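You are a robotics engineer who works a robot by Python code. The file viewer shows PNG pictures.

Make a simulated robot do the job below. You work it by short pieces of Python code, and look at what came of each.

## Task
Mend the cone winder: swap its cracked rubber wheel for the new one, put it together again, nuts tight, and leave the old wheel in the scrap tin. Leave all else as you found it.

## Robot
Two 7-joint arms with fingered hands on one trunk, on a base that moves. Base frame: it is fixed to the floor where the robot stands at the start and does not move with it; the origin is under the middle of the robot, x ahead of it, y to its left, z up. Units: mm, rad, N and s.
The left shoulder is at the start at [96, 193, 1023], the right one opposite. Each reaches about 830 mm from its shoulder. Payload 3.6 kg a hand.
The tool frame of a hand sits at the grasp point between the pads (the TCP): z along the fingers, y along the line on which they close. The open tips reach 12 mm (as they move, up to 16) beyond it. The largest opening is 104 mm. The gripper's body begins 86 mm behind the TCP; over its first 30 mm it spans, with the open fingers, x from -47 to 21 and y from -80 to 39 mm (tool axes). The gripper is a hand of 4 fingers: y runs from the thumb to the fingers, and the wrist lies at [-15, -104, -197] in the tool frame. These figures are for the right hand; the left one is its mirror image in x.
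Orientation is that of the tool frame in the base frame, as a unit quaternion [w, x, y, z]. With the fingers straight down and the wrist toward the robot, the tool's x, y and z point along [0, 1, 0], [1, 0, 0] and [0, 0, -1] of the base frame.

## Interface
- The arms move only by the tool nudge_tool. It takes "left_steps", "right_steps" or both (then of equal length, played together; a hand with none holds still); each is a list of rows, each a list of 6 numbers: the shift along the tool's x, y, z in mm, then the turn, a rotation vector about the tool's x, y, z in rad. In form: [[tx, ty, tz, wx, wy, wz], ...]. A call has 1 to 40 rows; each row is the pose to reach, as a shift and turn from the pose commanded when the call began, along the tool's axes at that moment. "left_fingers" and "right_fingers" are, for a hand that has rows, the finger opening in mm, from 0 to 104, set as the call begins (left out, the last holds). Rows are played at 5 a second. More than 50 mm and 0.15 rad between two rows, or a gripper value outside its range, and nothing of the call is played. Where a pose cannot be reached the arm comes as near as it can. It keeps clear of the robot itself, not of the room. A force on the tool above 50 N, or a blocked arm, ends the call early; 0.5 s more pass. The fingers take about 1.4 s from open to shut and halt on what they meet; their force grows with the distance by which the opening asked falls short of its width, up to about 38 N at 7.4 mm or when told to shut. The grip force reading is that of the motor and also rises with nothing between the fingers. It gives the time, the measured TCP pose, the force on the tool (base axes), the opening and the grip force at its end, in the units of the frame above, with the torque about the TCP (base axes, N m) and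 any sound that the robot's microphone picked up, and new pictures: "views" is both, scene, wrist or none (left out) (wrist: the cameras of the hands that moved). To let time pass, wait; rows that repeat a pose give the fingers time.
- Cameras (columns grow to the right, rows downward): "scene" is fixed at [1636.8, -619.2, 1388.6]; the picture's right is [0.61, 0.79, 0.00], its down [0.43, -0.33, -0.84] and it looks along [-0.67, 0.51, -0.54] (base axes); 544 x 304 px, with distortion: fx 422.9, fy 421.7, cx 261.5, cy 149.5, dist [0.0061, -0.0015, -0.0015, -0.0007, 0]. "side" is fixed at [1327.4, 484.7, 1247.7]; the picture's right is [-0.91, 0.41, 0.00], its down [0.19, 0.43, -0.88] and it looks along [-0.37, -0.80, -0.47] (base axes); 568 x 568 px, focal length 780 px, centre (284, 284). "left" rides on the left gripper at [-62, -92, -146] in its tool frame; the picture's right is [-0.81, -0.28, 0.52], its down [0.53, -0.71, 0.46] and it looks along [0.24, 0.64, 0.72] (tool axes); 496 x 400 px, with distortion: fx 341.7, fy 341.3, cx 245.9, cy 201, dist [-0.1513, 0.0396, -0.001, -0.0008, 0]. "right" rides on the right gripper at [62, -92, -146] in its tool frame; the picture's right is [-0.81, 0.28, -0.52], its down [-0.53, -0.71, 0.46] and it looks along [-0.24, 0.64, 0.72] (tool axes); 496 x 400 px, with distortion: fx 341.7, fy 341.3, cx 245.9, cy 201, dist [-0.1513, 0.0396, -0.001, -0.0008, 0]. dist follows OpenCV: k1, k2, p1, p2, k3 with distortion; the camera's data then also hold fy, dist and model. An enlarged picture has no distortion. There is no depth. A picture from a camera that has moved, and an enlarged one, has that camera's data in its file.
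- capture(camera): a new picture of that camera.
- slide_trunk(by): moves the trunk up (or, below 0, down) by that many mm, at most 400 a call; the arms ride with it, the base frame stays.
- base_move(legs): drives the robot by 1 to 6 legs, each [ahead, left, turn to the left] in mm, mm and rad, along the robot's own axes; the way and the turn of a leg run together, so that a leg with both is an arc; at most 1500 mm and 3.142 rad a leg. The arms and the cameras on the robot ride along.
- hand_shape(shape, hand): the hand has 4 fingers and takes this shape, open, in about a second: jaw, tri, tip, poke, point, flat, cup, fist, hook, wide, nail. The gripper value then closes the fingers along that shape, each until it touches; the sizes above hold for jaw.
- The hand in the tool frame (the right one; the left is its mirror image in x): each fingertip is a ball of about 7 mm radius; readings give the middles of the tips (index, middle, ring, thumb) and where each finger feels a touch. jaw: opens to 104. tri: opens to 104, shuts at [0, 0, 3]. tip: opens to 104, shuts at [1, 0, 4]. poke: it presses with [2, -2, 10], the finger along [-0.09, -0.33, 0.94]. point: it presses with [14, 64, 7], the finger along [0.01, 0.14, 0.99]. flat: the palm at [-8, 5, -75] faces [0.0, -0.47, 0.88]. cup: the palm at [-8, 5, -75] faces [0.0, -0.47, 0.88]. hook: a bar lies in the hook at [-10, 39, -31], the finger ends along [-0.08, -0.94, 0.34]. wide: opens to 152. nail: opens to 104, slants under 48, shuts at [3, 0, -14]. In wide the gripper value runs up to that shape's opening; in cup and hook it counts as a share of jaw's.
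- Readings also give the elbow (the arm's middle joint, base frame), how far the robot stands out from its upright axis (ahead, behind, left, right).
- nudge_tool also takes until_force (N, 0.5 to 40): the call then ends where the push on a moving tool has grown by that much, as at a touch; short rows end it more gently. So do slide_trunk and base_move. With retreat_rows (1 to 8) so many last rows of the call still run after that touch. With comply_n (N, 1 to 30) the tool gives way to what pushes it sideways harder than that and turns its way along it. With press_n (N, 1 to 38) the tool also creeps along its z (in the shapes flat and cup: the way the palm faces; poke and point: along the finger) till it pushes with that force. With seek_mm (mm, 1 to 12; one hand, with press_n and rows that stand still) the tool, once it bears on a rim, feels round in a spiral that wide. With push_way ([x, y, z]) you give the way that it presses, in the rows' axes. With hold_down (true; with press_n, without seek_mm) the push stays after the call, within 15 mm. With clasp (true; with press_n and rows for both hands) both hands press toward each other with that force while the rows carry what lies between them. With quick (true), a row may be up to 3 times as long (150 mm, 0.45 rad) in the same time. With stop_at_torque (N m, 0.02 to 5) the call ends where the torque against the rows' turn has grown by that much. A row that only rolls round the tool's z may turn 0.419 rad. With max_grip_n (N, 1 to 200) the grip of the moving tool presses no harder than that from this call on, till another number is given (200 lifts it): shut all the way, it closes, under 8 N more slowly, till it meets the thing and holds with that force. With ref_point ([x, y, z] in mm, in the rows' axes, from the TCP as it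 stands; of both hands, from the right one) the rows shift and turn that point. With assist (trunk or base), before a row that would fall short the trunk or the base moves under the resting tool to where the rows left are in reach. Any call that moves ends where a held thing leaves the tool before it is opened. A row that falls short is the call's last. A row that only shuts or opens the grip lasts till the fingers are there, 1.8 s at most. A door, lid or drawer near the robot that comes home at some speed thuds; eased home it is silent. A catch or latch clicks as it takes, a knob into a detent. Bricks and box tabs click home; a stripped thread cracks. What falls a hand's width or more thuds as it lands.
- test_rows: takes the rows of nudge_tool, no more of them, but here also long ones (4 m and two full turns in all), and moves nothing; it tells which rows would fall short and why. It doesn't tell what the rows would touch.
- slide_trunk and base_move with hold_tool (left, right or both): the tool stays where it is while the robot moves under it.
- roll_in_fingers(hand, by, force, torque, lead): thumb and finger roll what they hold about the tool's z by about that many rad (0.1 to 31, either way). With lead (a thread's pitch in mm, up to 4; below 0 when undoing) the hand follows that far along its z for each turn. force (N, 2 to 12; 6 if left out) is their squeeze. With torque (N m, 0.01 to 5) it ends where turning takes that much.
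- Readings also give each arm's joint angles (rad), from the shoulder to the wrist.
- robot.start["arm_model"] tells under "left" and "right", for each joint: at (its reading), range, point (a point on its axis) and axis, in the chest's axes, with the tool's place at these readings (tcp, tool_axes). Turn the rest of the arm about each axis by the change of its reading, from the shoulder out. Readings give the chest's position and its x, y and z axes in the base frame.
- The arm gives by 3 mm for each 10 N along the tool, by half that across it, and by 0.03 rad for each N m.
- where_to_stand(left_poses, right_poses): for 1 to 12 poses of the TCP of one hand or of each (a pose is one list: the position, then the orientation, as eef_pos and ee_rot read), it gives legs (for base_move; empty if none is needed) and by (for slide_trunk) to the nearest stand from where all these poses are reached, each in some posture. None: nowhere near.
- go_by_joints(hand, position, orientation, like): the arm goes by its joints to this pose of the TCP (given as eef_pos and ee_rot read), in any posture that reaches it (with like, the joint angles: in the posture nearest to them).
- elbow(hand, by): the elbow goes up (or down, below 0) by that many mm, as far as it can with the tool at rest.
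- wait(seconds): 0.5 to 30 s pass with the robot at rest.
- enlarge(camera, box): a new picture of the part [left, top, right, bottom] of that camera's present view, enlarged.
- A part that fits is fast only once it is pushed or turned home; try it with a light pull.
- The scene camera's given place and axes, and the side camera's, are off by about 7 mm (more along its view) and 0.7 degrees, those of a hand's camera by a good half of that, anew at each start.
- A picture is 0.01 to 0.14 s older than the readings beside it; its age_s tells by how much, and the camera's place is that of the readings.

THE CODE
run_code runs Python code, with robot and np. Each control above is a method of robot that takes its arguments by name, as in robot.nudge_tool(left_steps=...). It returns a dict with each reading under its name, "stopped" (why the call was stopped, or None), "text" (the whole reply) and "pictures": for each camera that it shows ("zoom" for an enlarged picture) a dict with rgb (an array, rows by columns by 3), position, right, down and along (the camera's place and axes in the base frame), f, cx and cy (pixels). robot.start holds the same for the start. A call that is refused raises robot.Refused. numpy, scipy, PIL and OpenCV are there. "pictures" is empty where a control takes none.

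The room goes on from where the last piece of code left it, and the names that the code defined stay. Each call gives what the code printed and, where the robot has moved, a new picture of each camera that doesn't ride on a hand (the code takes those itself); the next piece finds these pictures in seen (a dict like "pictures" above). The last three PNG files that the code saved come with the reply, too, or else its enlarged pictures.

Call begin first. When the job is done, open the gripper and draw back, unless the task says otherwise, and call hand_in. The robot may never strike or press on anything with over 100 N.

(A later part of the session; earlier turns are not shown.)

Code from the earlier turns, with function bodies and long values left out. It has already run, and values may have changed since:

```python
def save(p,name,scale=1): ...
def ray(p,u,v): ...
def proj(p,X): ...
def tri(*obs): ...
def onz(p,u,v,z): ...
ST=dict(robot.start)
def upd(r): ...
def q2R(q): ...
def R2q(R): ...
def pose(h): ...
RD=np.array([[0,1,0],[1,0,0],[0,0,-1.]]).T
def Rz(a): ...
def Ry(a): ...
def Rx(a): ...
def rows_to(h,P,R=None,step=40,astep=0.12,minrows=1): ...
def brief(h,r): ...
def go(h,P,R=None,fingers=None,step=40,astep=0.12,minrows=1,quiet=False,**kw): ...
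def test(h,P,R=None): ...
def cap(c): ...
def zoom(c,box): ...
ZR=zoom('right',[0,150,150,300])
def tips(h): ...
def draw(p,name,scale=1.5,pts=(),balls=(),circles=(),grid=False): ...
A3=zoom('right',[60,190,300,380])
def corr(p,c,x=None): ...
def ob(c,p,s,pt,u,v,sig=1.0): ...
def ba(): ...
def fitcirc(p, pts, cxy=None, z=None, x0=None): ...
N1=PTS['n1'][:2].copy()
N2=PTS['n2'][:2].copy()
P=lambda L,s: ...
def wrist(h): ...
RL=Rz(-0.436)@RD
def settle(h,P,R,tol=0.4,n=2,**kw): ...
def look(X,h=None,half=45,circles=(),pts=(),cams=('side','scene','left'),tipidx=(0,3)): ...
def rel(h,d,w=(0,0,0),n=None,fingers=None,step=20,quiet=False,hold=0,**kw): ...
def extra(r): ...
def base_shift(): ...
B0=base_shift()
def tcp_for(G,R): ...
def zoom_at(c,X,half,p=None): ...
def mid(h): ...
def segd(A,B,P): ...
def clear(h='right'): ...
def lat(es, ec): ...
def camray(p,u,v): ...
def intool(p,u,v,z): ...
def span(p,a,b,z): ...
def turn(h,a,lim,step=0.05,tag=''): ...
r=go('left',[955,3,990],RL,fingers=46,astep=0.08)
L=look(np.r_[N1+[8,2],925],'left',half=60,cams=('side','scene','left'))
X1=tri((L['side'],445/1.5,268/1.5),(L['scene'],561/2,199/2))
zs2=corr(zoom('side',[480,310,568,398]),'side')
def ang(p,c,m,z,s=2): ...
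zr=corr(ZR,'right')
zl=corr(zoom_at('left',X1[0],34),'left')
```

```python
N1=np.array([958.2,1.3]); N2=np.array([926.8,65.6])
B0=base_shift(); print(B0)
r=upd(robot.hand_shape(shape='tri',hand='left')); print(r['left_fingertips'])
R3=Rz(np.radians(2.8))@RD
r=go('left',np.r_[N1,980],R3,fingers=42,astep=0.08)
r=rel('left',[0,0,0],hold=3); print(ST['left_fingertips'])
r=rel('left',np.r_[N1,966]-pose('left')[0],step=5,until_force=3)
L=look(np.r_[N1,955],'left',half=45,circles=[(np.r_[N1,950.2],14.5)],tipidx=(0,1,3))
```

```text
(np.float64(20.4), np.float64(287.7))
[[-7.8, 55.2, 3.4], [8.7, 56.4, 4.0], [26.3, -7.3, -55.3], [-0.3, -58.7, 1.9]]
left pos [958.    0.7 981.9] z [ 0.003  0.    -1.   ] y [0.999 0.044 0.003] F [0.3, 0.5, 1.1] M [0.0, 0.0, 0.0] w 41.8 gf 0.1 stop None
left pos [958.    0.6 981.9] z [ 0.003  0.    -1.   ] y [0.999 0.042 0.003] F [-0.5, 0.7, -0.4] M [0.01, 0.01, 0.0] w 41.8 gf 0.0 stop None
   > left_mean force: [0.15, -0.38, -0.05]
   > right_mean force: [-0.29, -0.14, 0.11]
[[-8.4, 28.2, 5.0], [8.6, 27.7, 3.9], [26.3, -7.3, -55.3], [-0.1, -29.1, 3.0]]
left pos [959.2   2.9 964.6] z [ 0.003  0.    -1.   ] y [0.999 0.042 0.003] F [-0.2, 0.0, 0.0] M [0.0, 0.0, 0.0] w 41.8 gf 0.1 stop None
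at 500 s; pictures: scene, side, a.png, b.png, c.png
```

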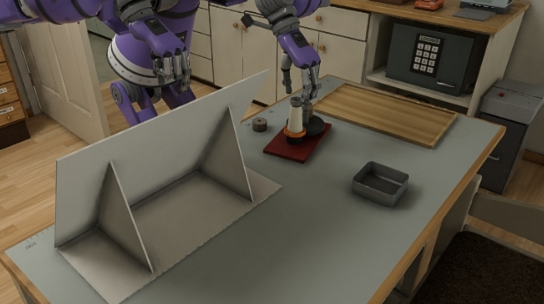

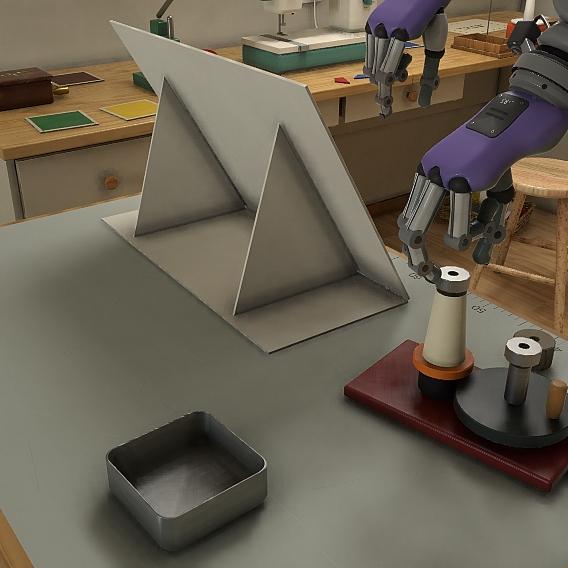

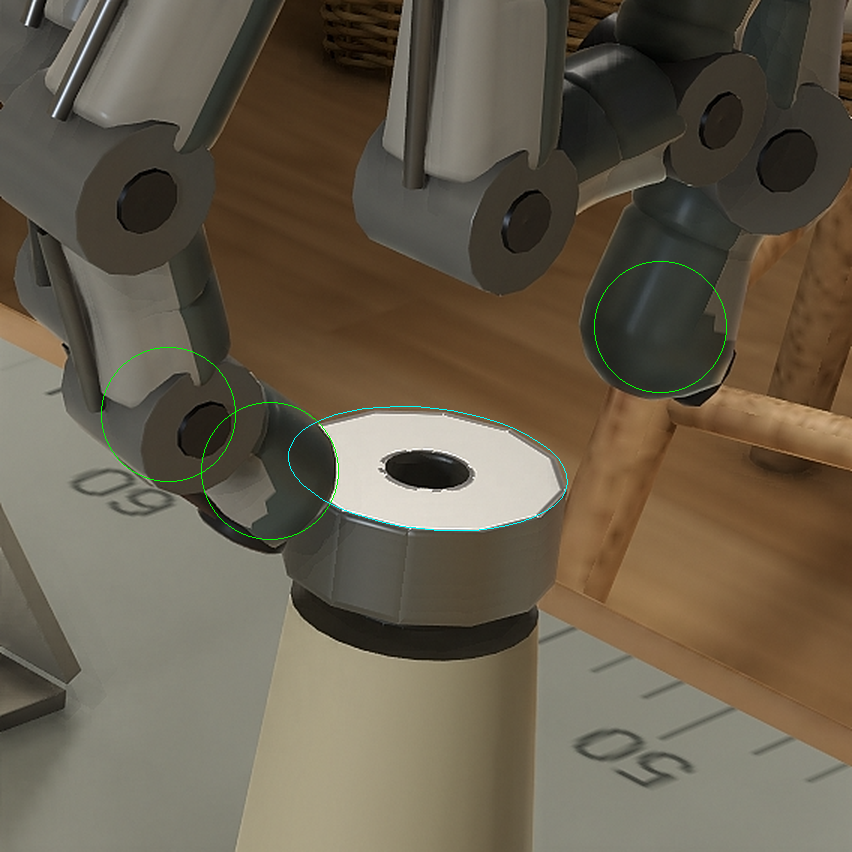

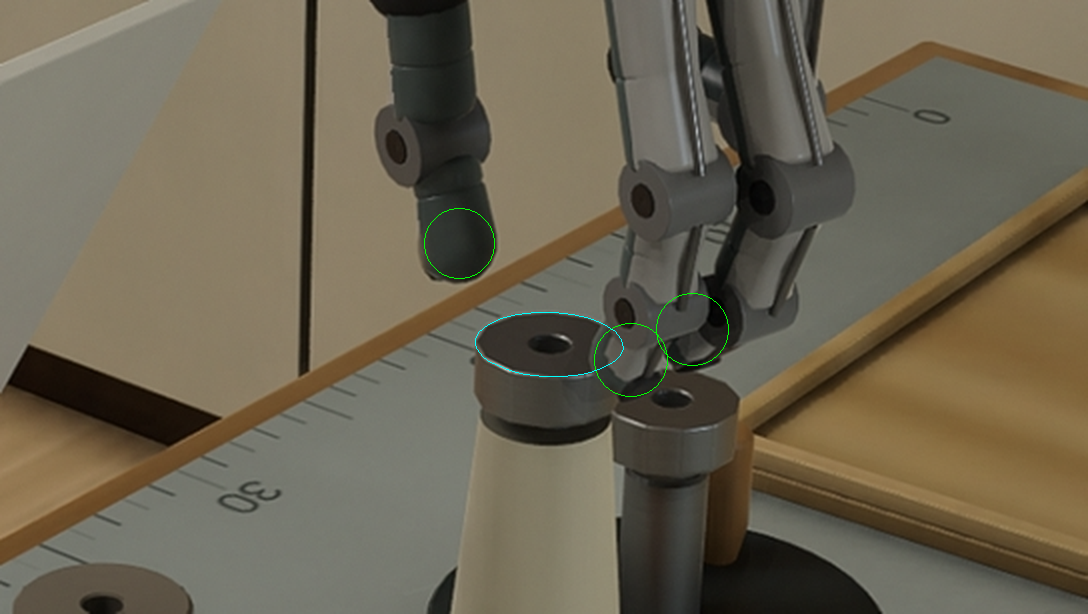

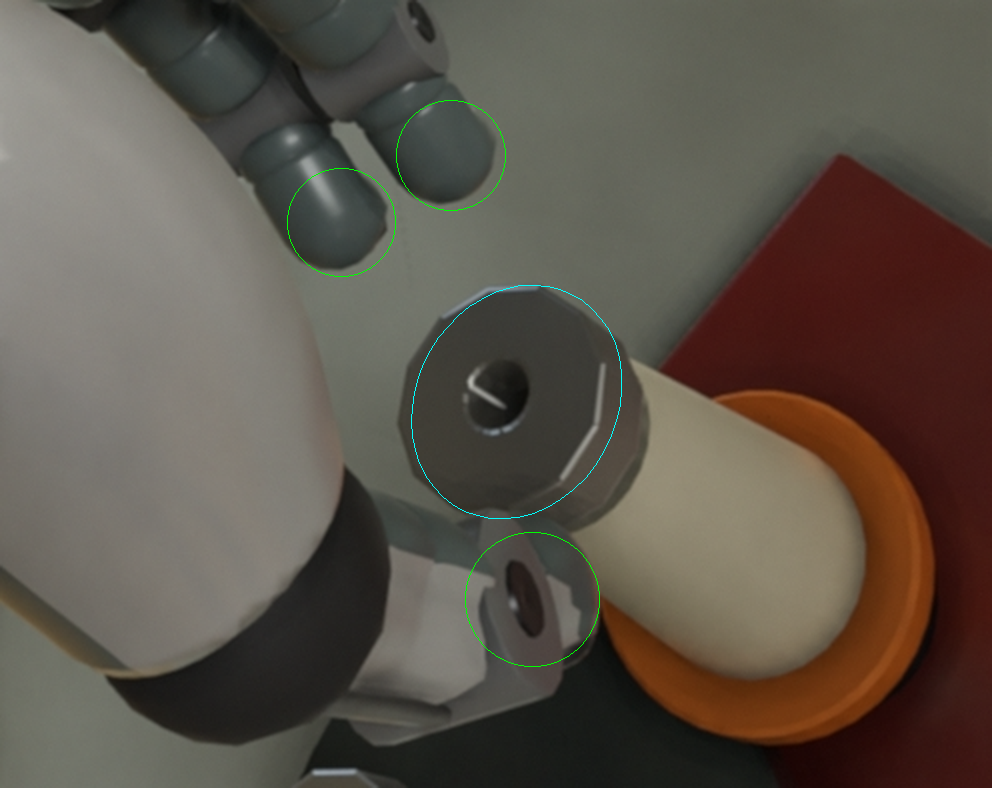

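```python
r=rel('left',[-1.2,-1.1,-15.6],step=4,until_force=3)
r=rel('left',[0,0,0],fingers=0,max_grip_n=10,hold=3); print(ST['left_fingertips'])
L=look(np.r_[N1,945],'left',half=35,circles=[(np.r_[N1,950.2],14.5)],tipidx=(0,1,3))
```

```text
left pos [957.4   1.1 948.9] z [ 0.003  0.    -1.   ] y [0.999 0.042 0.003] F [1.5, -0.3, 0.1] M [-0.02, 0.04, 0.03] w 41.8 gf 0.1 stop None
left pos [957.8   1.1 949. ] z [ 0.003  0.    -1.   ] y [0.999 0.042 0.003] F [2.1, -0.9, -0.1] M [0.02, -0.03, -0.04] w 20.2 gf 9.9 stop None
   > left_mean force: [0.98, 0.01, 0.36]
   > left_touch: [[-6.5, 12.5, 4.4], [6.7, 13.1, 3.8], -, [0.4, -13.0, 3.2]]
   > right_mean force: [0.08, -0.15, -0.13]
[[-8.4, 17.8, 3.6], [9.1, 18.0, 4.2], [25.2, -5.2, -63.6], [-1.1, -17.8, 3.3]]
at 504 s; pictures: scene, side, a.png, b.png, c.png
```

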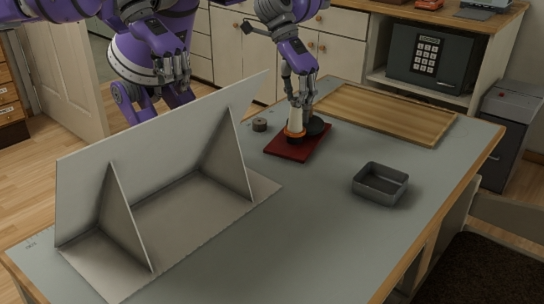

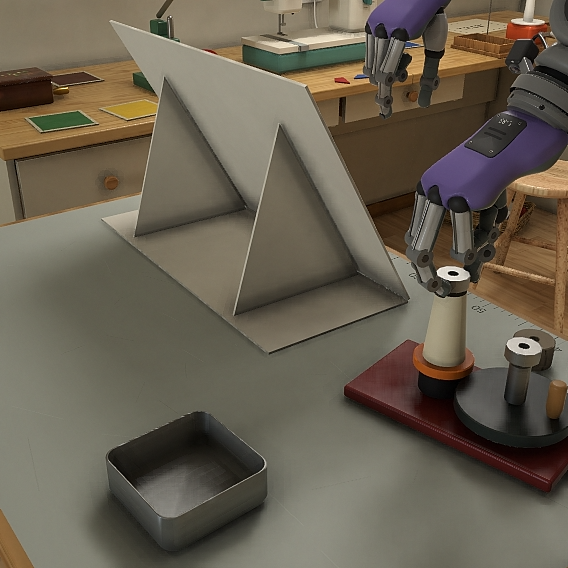

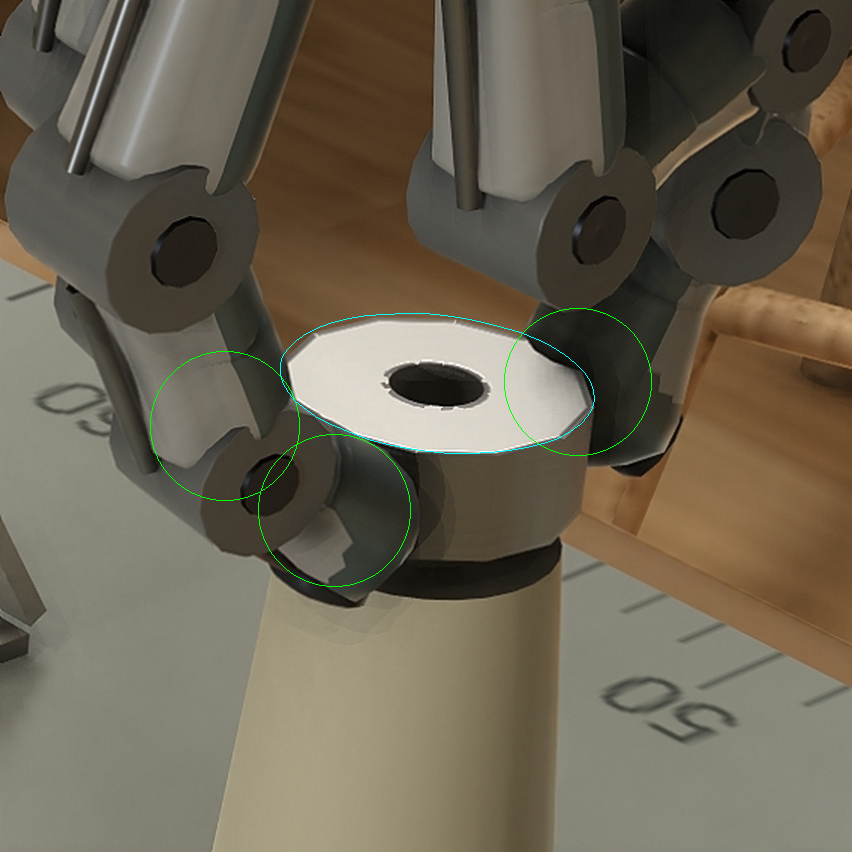

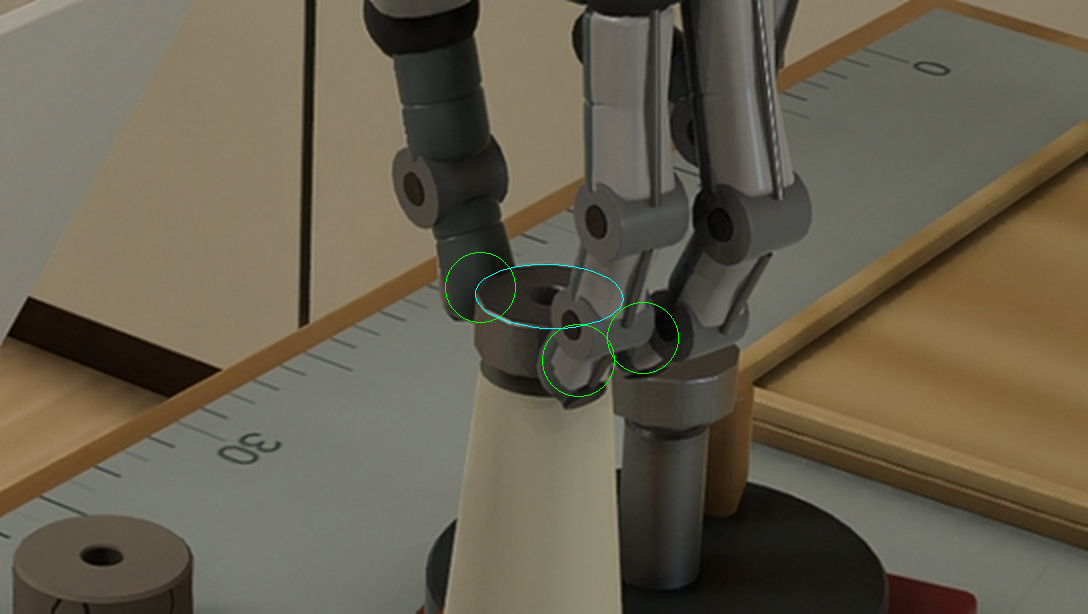

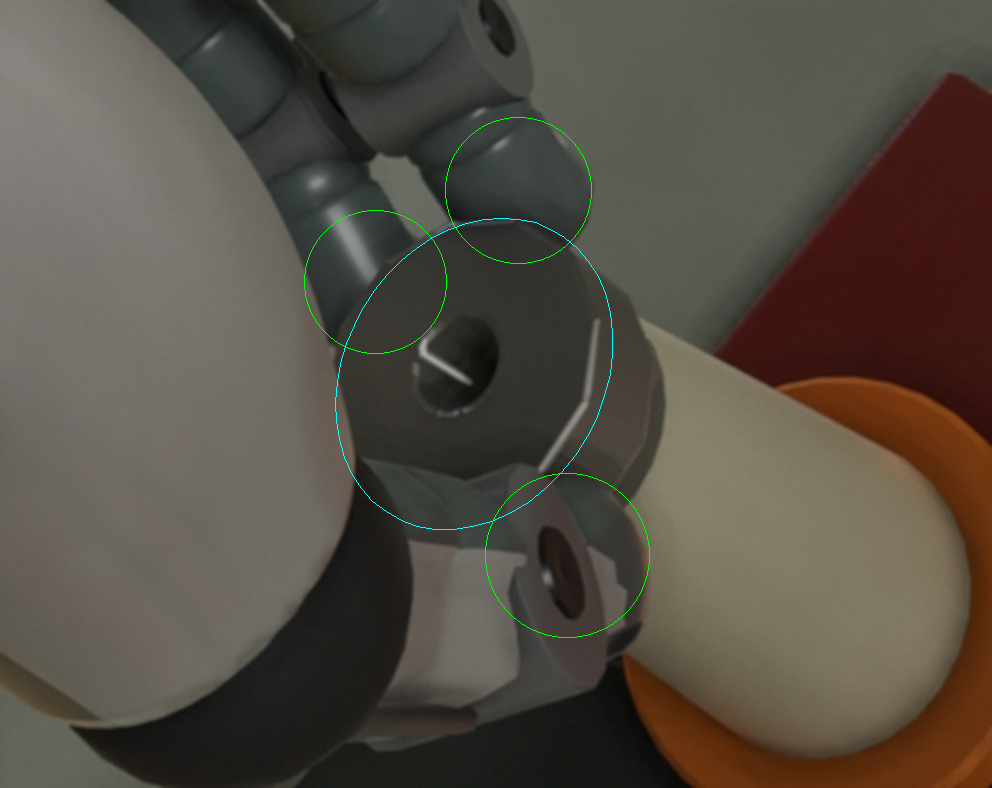

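```python
def tighten(h,lim,nmax=16,step=0.04):
    best=0
    for i in range(nmax):
        r=rel(h,[0,0,0],w=[0,0,-step],n=2,hold=2,quiet=True)
        m=r[h+'_moment'][2]; F=np.array(r.get(h+'_mean force')); b=base_shift()
        print('%.2f'%((i+1)*step),'Mz',m,'F',F,r.get(h+'_touch'),r['stopped'],[float(x) for x in b],[l for l in r['text'].split('\n') if 'sound' in l or 'hear' in l or 'micro' in l])
        best=max(best,m)
        if m>=lim or r['stopped'] or best-m>0.07 or np.hypot(*F[:2])>5.5 or np.hypot(b[0]-B0[0],b[1]-B0[1])>6: break
    return r
r=rel('left',[0.3,0,0],fingers=0,max_grip_n=38,hold=3)
r=tighten('left',0.46)
L=look(np.r_[N1,945],'left',half=35,circles=[(np.r_[N1,950.2],14.5)],tipidx=(0,1,3))
```

```text
left pos [957.8   1.4 948.6] z [ 0.003  0.    -1.   ] y [0.999 0.042 0.003] F [-0.3, 0.2, 1.0] M [-0.02, 0.01, 0.09] w 18.2 gf 26.4 stop None
   > left_mean force: [0.07, 0.0, 0.02]
   > left_touch: [[-7.1, 12.4, 3.7], [5.7, 13.1, 3.3], -, [0.4, -13.3, 3.1]]
   > right_mean force: [-0.18, -0.01, 0.07]
0.04 Mz -0.09 F [-1.5   3.16 -0.11] [[-7.2, 11.8, 3.9], [8.2, 14.0, 3.8], None, [-0.4, -12.1, 2.4]] None [20.4, 288.4] []
at 506 s; pictures: scene, side, a.png, b.png, c.png
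```

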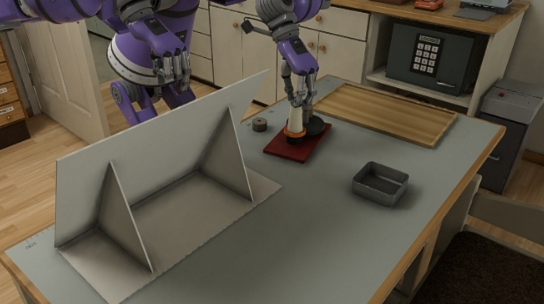

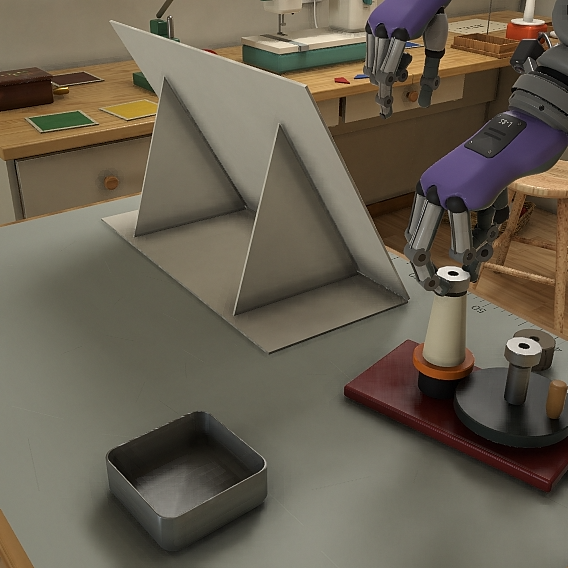

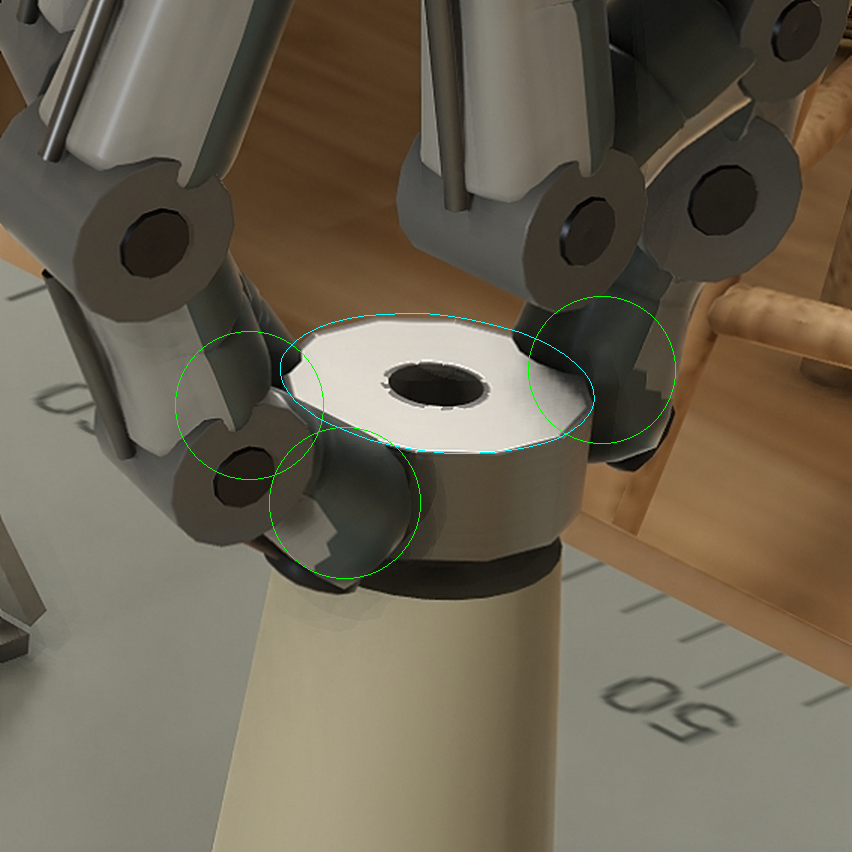

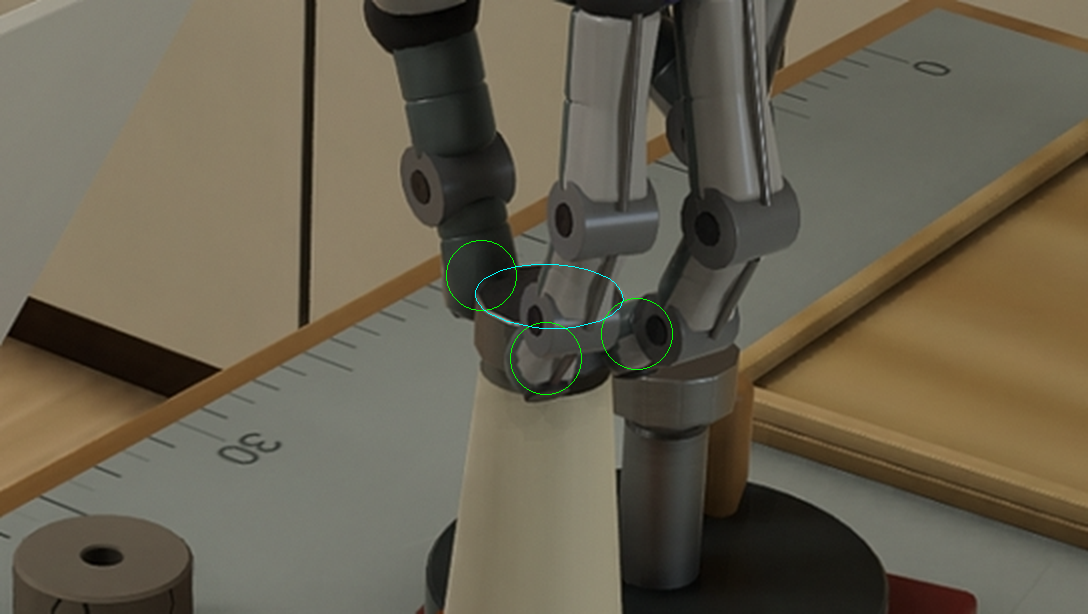

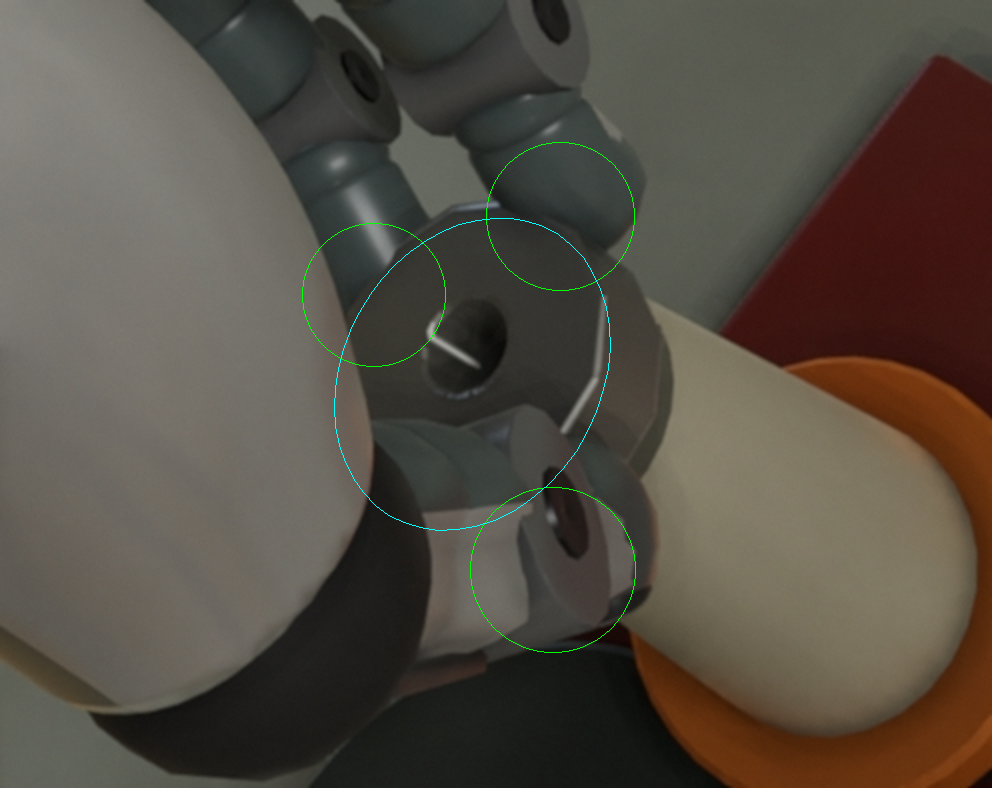

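```python
print(ST['left_gripper_force'],ST['left_fingertips'])
def tighten(h,lim,nmax=16,step=0.04,fl=5.5):
    best=-1
    for i in range(nmax):
        r=rel(h,[0,0,0],w=[0,0,-step],n=2,hold=2,quiet=True)
        m=r[h+'_moment'][2]; F=np.array(r.get(h+'_mean force')); b=base_shift()
        print('%.2f'%((i+1)*step),'Mz',m,'F',F,'gf',r[h+'_gripper_force'],r.get(h+'_touch'),r['stopped'],[float(x) for x in b],[l for l in r['text'].split('\n') if 'sound' in l or 'hear' in l or 'micro' in l])
        best=max(best,m)
        if m>=lim or r['stopped'] or best-m>0.07 or np.hypot(*F[:2])>fl or np.hypot(b[0]-B0[0],b[1]-B0[1])>6: break
    return r
r=tighten('left',0.46,nmax=10)
L=look(np.r_[N1,945],'left',half=35,circles=[(np.r_[N1,950.2],14.5)],tipidx=(0,1,3))
```

```text
38.3 [[-11.0, 14.8, 4.2], [9.8, 18.2, 3.8], [24.7, -4.0, -66.0], [0.1, -17.3, 1.7]]
0.04 Mz -0.01 F [-2.1  -2.03 -0.02] gf 38.3 [[-6.7, 13.2, 4.4], [12.7, 10.2, 1.6], None, [0.2, -12.8, 1.5]] None [20.4, 288.2] []
0.08 Mz 0.02 F [-2.19 -1.95  0.27] gf 37.5 [[-4.7, 13.0, 4.5], [12.7, 11.5, 2.7], None, [-0.2, -12.7, 1.4]] None [20.4, 287.9] []
0.12 Mz 0.2 F [-1.2  -0.28  0.25] gf 37.6 [[-5.5, 12.9, 4.4], [8.6, 11.8, 3.2], None, [-0.4, -13.6, 2.2]] None [20.4, 288.0] []
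0.16 Mz 0.28 F [-1.84 -1.12  1.92] gf 37.7 [[-4.8, 13.4, 3.9], [9.2, 12.6, 3.6], None, [0.1, -12.9, 1.5]] None [20.4, 288.1] []
0.20 Mz 0.39 F [-0.48 -1.03  0.24] gf 38.5 [[-5.0, 14.4, 4.2], [8.3, 11.9, 3.6], None, [-0.5, -13.2, 2.3]] None [20.4, 287.8] []
0.24 Mz 0.42 F [ 0.29 -1.81  0.16] gf 38.0 [[-5.0, 13.6, 4.6], [8.9, 11.9, 2.6], None, [-1.6, -12.9, 1.6]] None [20.4, 288.2] []
0.28 Mz 0.46 F [ 1.17 -1.13  0.19] gf 38.1 [[-5.1, 14.7, 4.3], [10.0, 12.0, 2.9], None, [-0.7, -13.5, 1.5]] None [20.4, 289.1] []
at 513 s; pictures: scene, side, a.png, b.png, c.png
```

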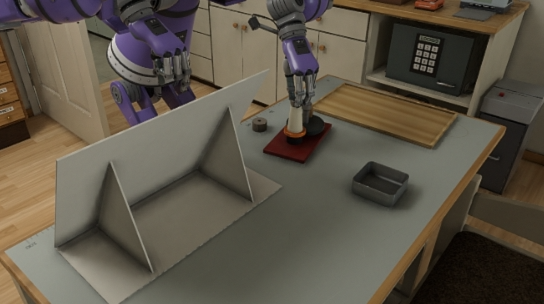

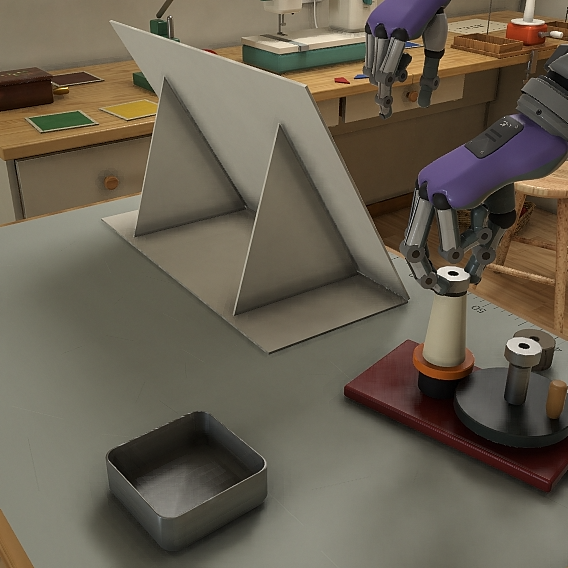

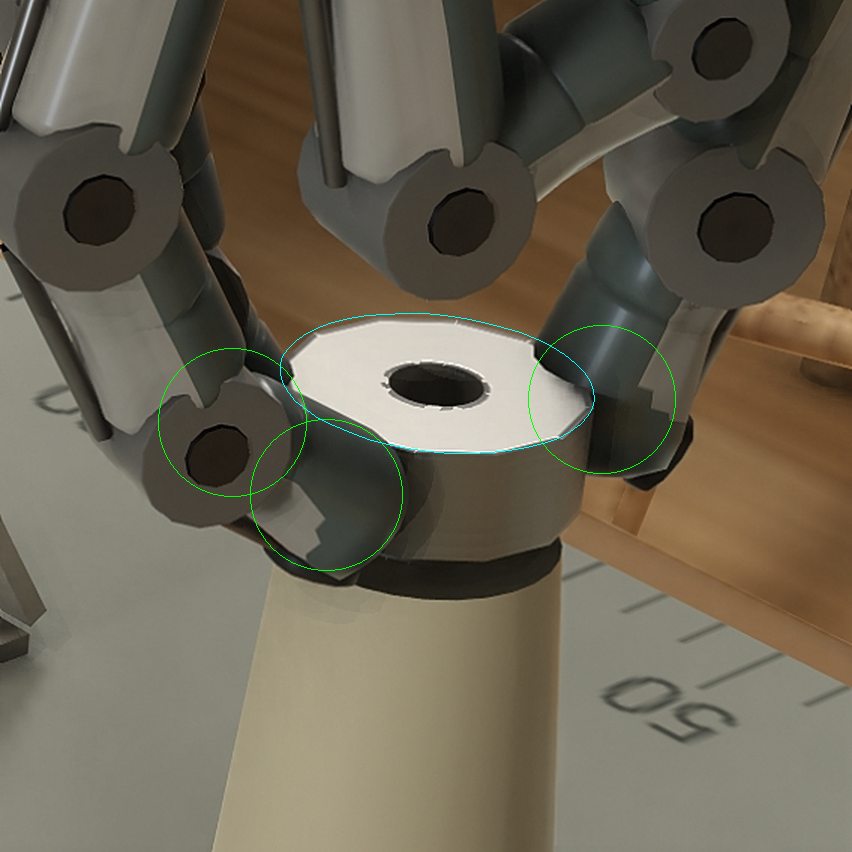

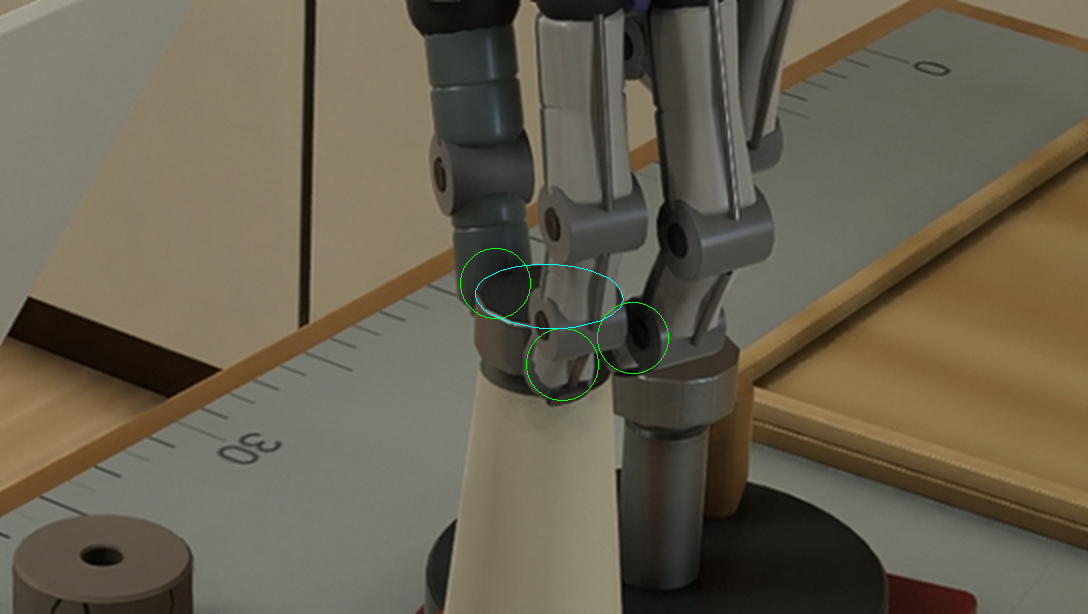

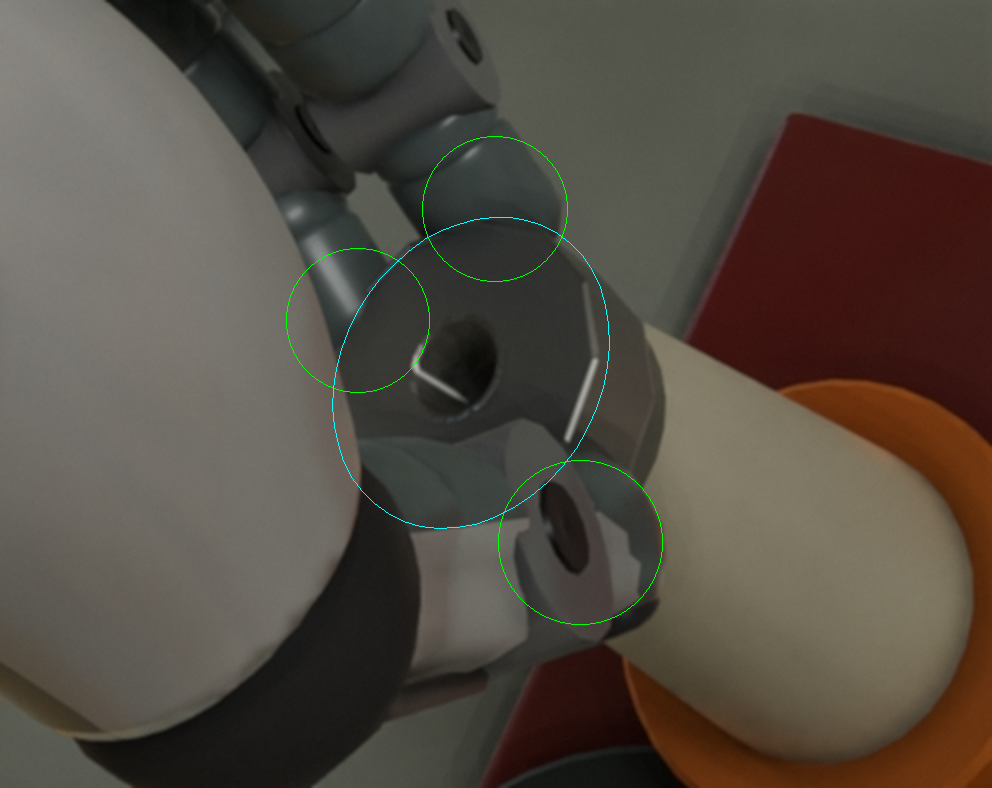

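```python
r=rel('left',[0,0,0],w=[0,0,0.06],n=2,hold=1)
r=rel('left',[0,0,0],fingers=44,hold=3)
r=rel('left',[0,0,35],step=8,until_force=4)
ZN1=corr(zoom('side',[410,240,500,330]),'side')
zs2=corr(zoom('side',[480,310,568,398]),'side')
c2=onz(zs2,427/1.5,348/1.5,906.7); print(c2)
print([ang(zs2,(427,348),m,906.7,1.5)%30 for m in [(351,419),(441,436),(527,435),(585,406),(283,377)]])
draw(ZN1,'a.png',1.5,circles=[(np.r_[N1,950.2],14.5)]); draw(zs2,'b.png',1.5,circles=[(np.r_[N2,906.7],14.5)])
print(base_shift())
print('handle',tri((zs2,765/1.5,712/1.5),(corr(zoom('scene',[285,85,345,125]),'scene'),0,0))[0] if False else onz(zs2,765/1.5,712/1.5,880))
```

```text
left pos [957.4   0.5 948.2] z [ 0.002  0.001 -1.   ] y [ 0.979 -0.205  0.001] F [-0.1, -0.9, -0.1] M [0.02, -0.1, 0.35] w 17.0 gf 37.9 stop None
   > left_touch: [[-4.7, 13.7, 3.7], [8.9, 12.6, 2.8], -, [-0.8, -13.4, 2.1]]
left pos [957.3   0.8 948.2] z [-0.001  0.002 -1.   ] y [ 0.977 -0.214 -0.002] F [0.1, -0.3, 0.2] M [-0.02, 0.0, -0.01] w 44.8 gf 0.0 stop None
   > left_mean force: [0.18, -0.26, -0.06]
   > right_mean force: [0.24, 0.12, 0.16]
left pos [957.5   0.9 985.4] z [-0.001  0.004 -1.   ] y [ 0.977 -0.214 -0.002] F [0.2, 0.2, 0.2] M [0.01, 0.0, -0.03] w 44.8 gf 0.1 stop None
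[927.2  65.5 906.7]
[np.float64(26.4), np.float64(26.1), np.float64(25.599999999999994), np.float64(26.599999999999994), np.float64(25.6)]
(np.float64(20.5), np.float64(287.2))
handle [907.1  91.  880. ]
at 517 s; pictures: scene, side, a.png, b.png
```

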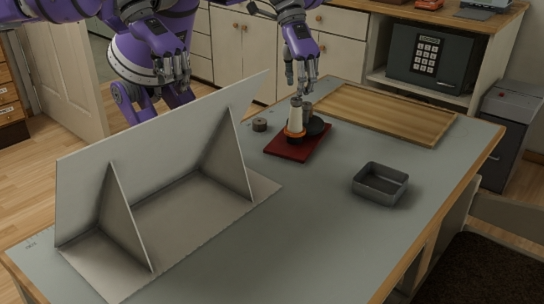

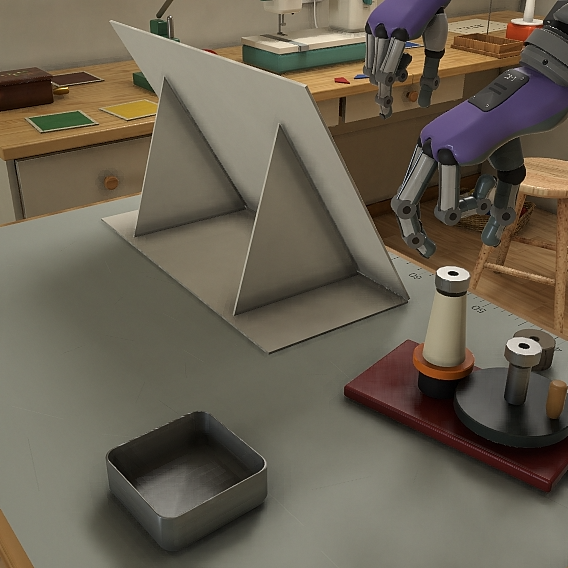

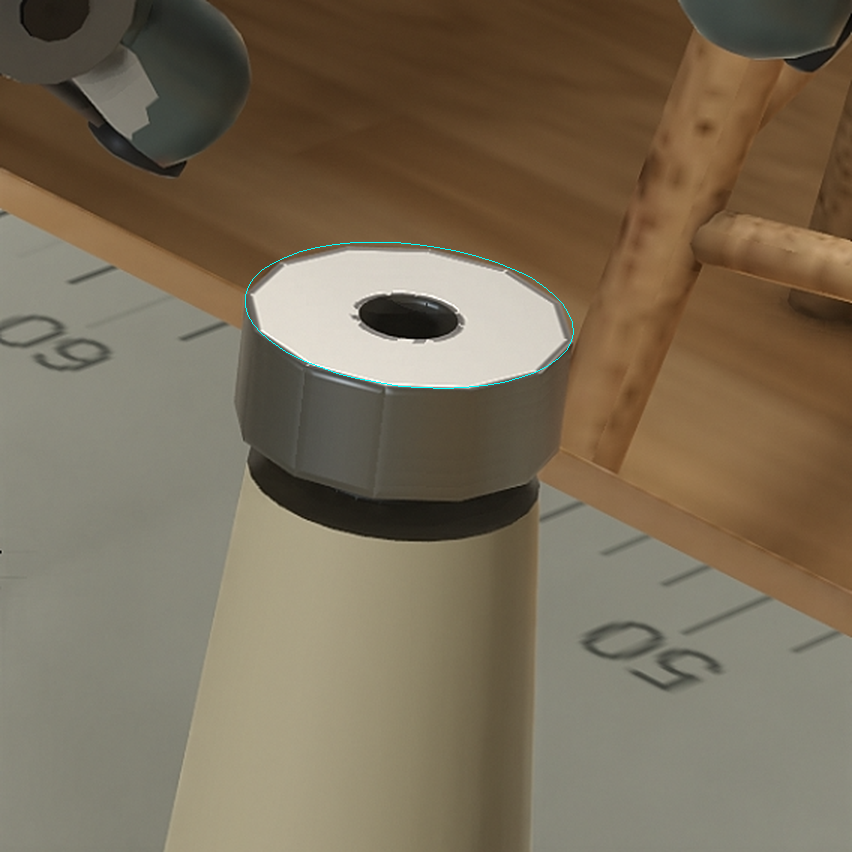

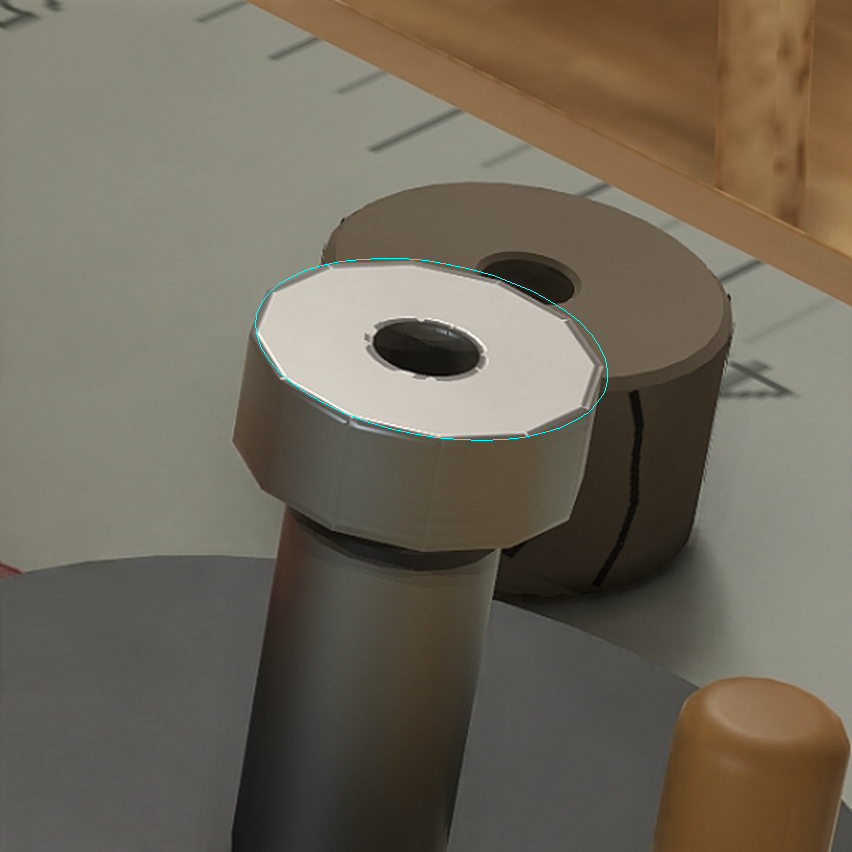

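```python
N2=np.array([927.0,65.5]); R4=Rz(np.radians(11))@RD
test('left',np.r_[N2,905],R4)
r=go('left',np.r_[N2,983],R4,step=20,astep=0.08)
r=rel('left',np.r_[N2,922]-pose('left')[0],step=8,until_force=3)
d=np.r_[N2,905]-pose('left')[0]; d[:2]*=0.5
r=rel('left',d,step=4,until_force=3)
r=rel('left',[0,0,0],fingers=0,max_grip_n=8,hold=3)
L=look(np.r_[N2,905],'left',half=45,circles=[(np.r_[N2,906.7],14.5)],tipidx=(0,1,3))
```

```text
every row is in reach
left fingertips at the last pose, as now bent (base frame): [[957.0, 62.0, 900.0], [954.0, 79.0, 900.0], [915.0, 88.0, 959.0], [897.0, 59.0, 901.0]]
left pos [926.8  66.  983. ] z [-0.001 -0.004 -1.   ] y [ 0.981  0.193 -0.002] F [-0.6, 1.2, -0.2] M [0.0, 0.01, 0.01] w 44.8 gf 0.1 stop None
left pos [928.5  66.1 921.4] z [-0.001 -0.002 -1.   ] y [ 0.982  0.191 -0.002] F [-0.1, 0.2, 0.2] M [-0.03, -0.02, 0.02] w 44.8 gf 0.0 stop None
left pos [927.   64.7 906. ] z [-0.001 -0.002 -1.   ] y [ 0.982  0.191 -0.002] F [-0.6, -0.1, 0.3] M [-0.02, 0.0, 0.02] w 44.8 gf 0.1 stop None
left pos [927.5  64.5 905.8] z [-0.001 -0.002 -1.   ] y [ 0.982  0.191 -0.002] F [1.8, -0.1, 0.1] M [0.0, -0.01, -0.04] w 23.2 gf 5.7 stop None
   > left_mean force: [1.1, 0.15, -0.11]
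   > left_touch: [[-6.4, 13.5, 4.3], [6.1, 14.4, 4.4], -, [-0.5, -13.3, 3.1]]
   > right_mean force: [-0.04, 0.3, -0.25]
at 525 s; pictures: scene, side, a.png, b.png, c.png
```

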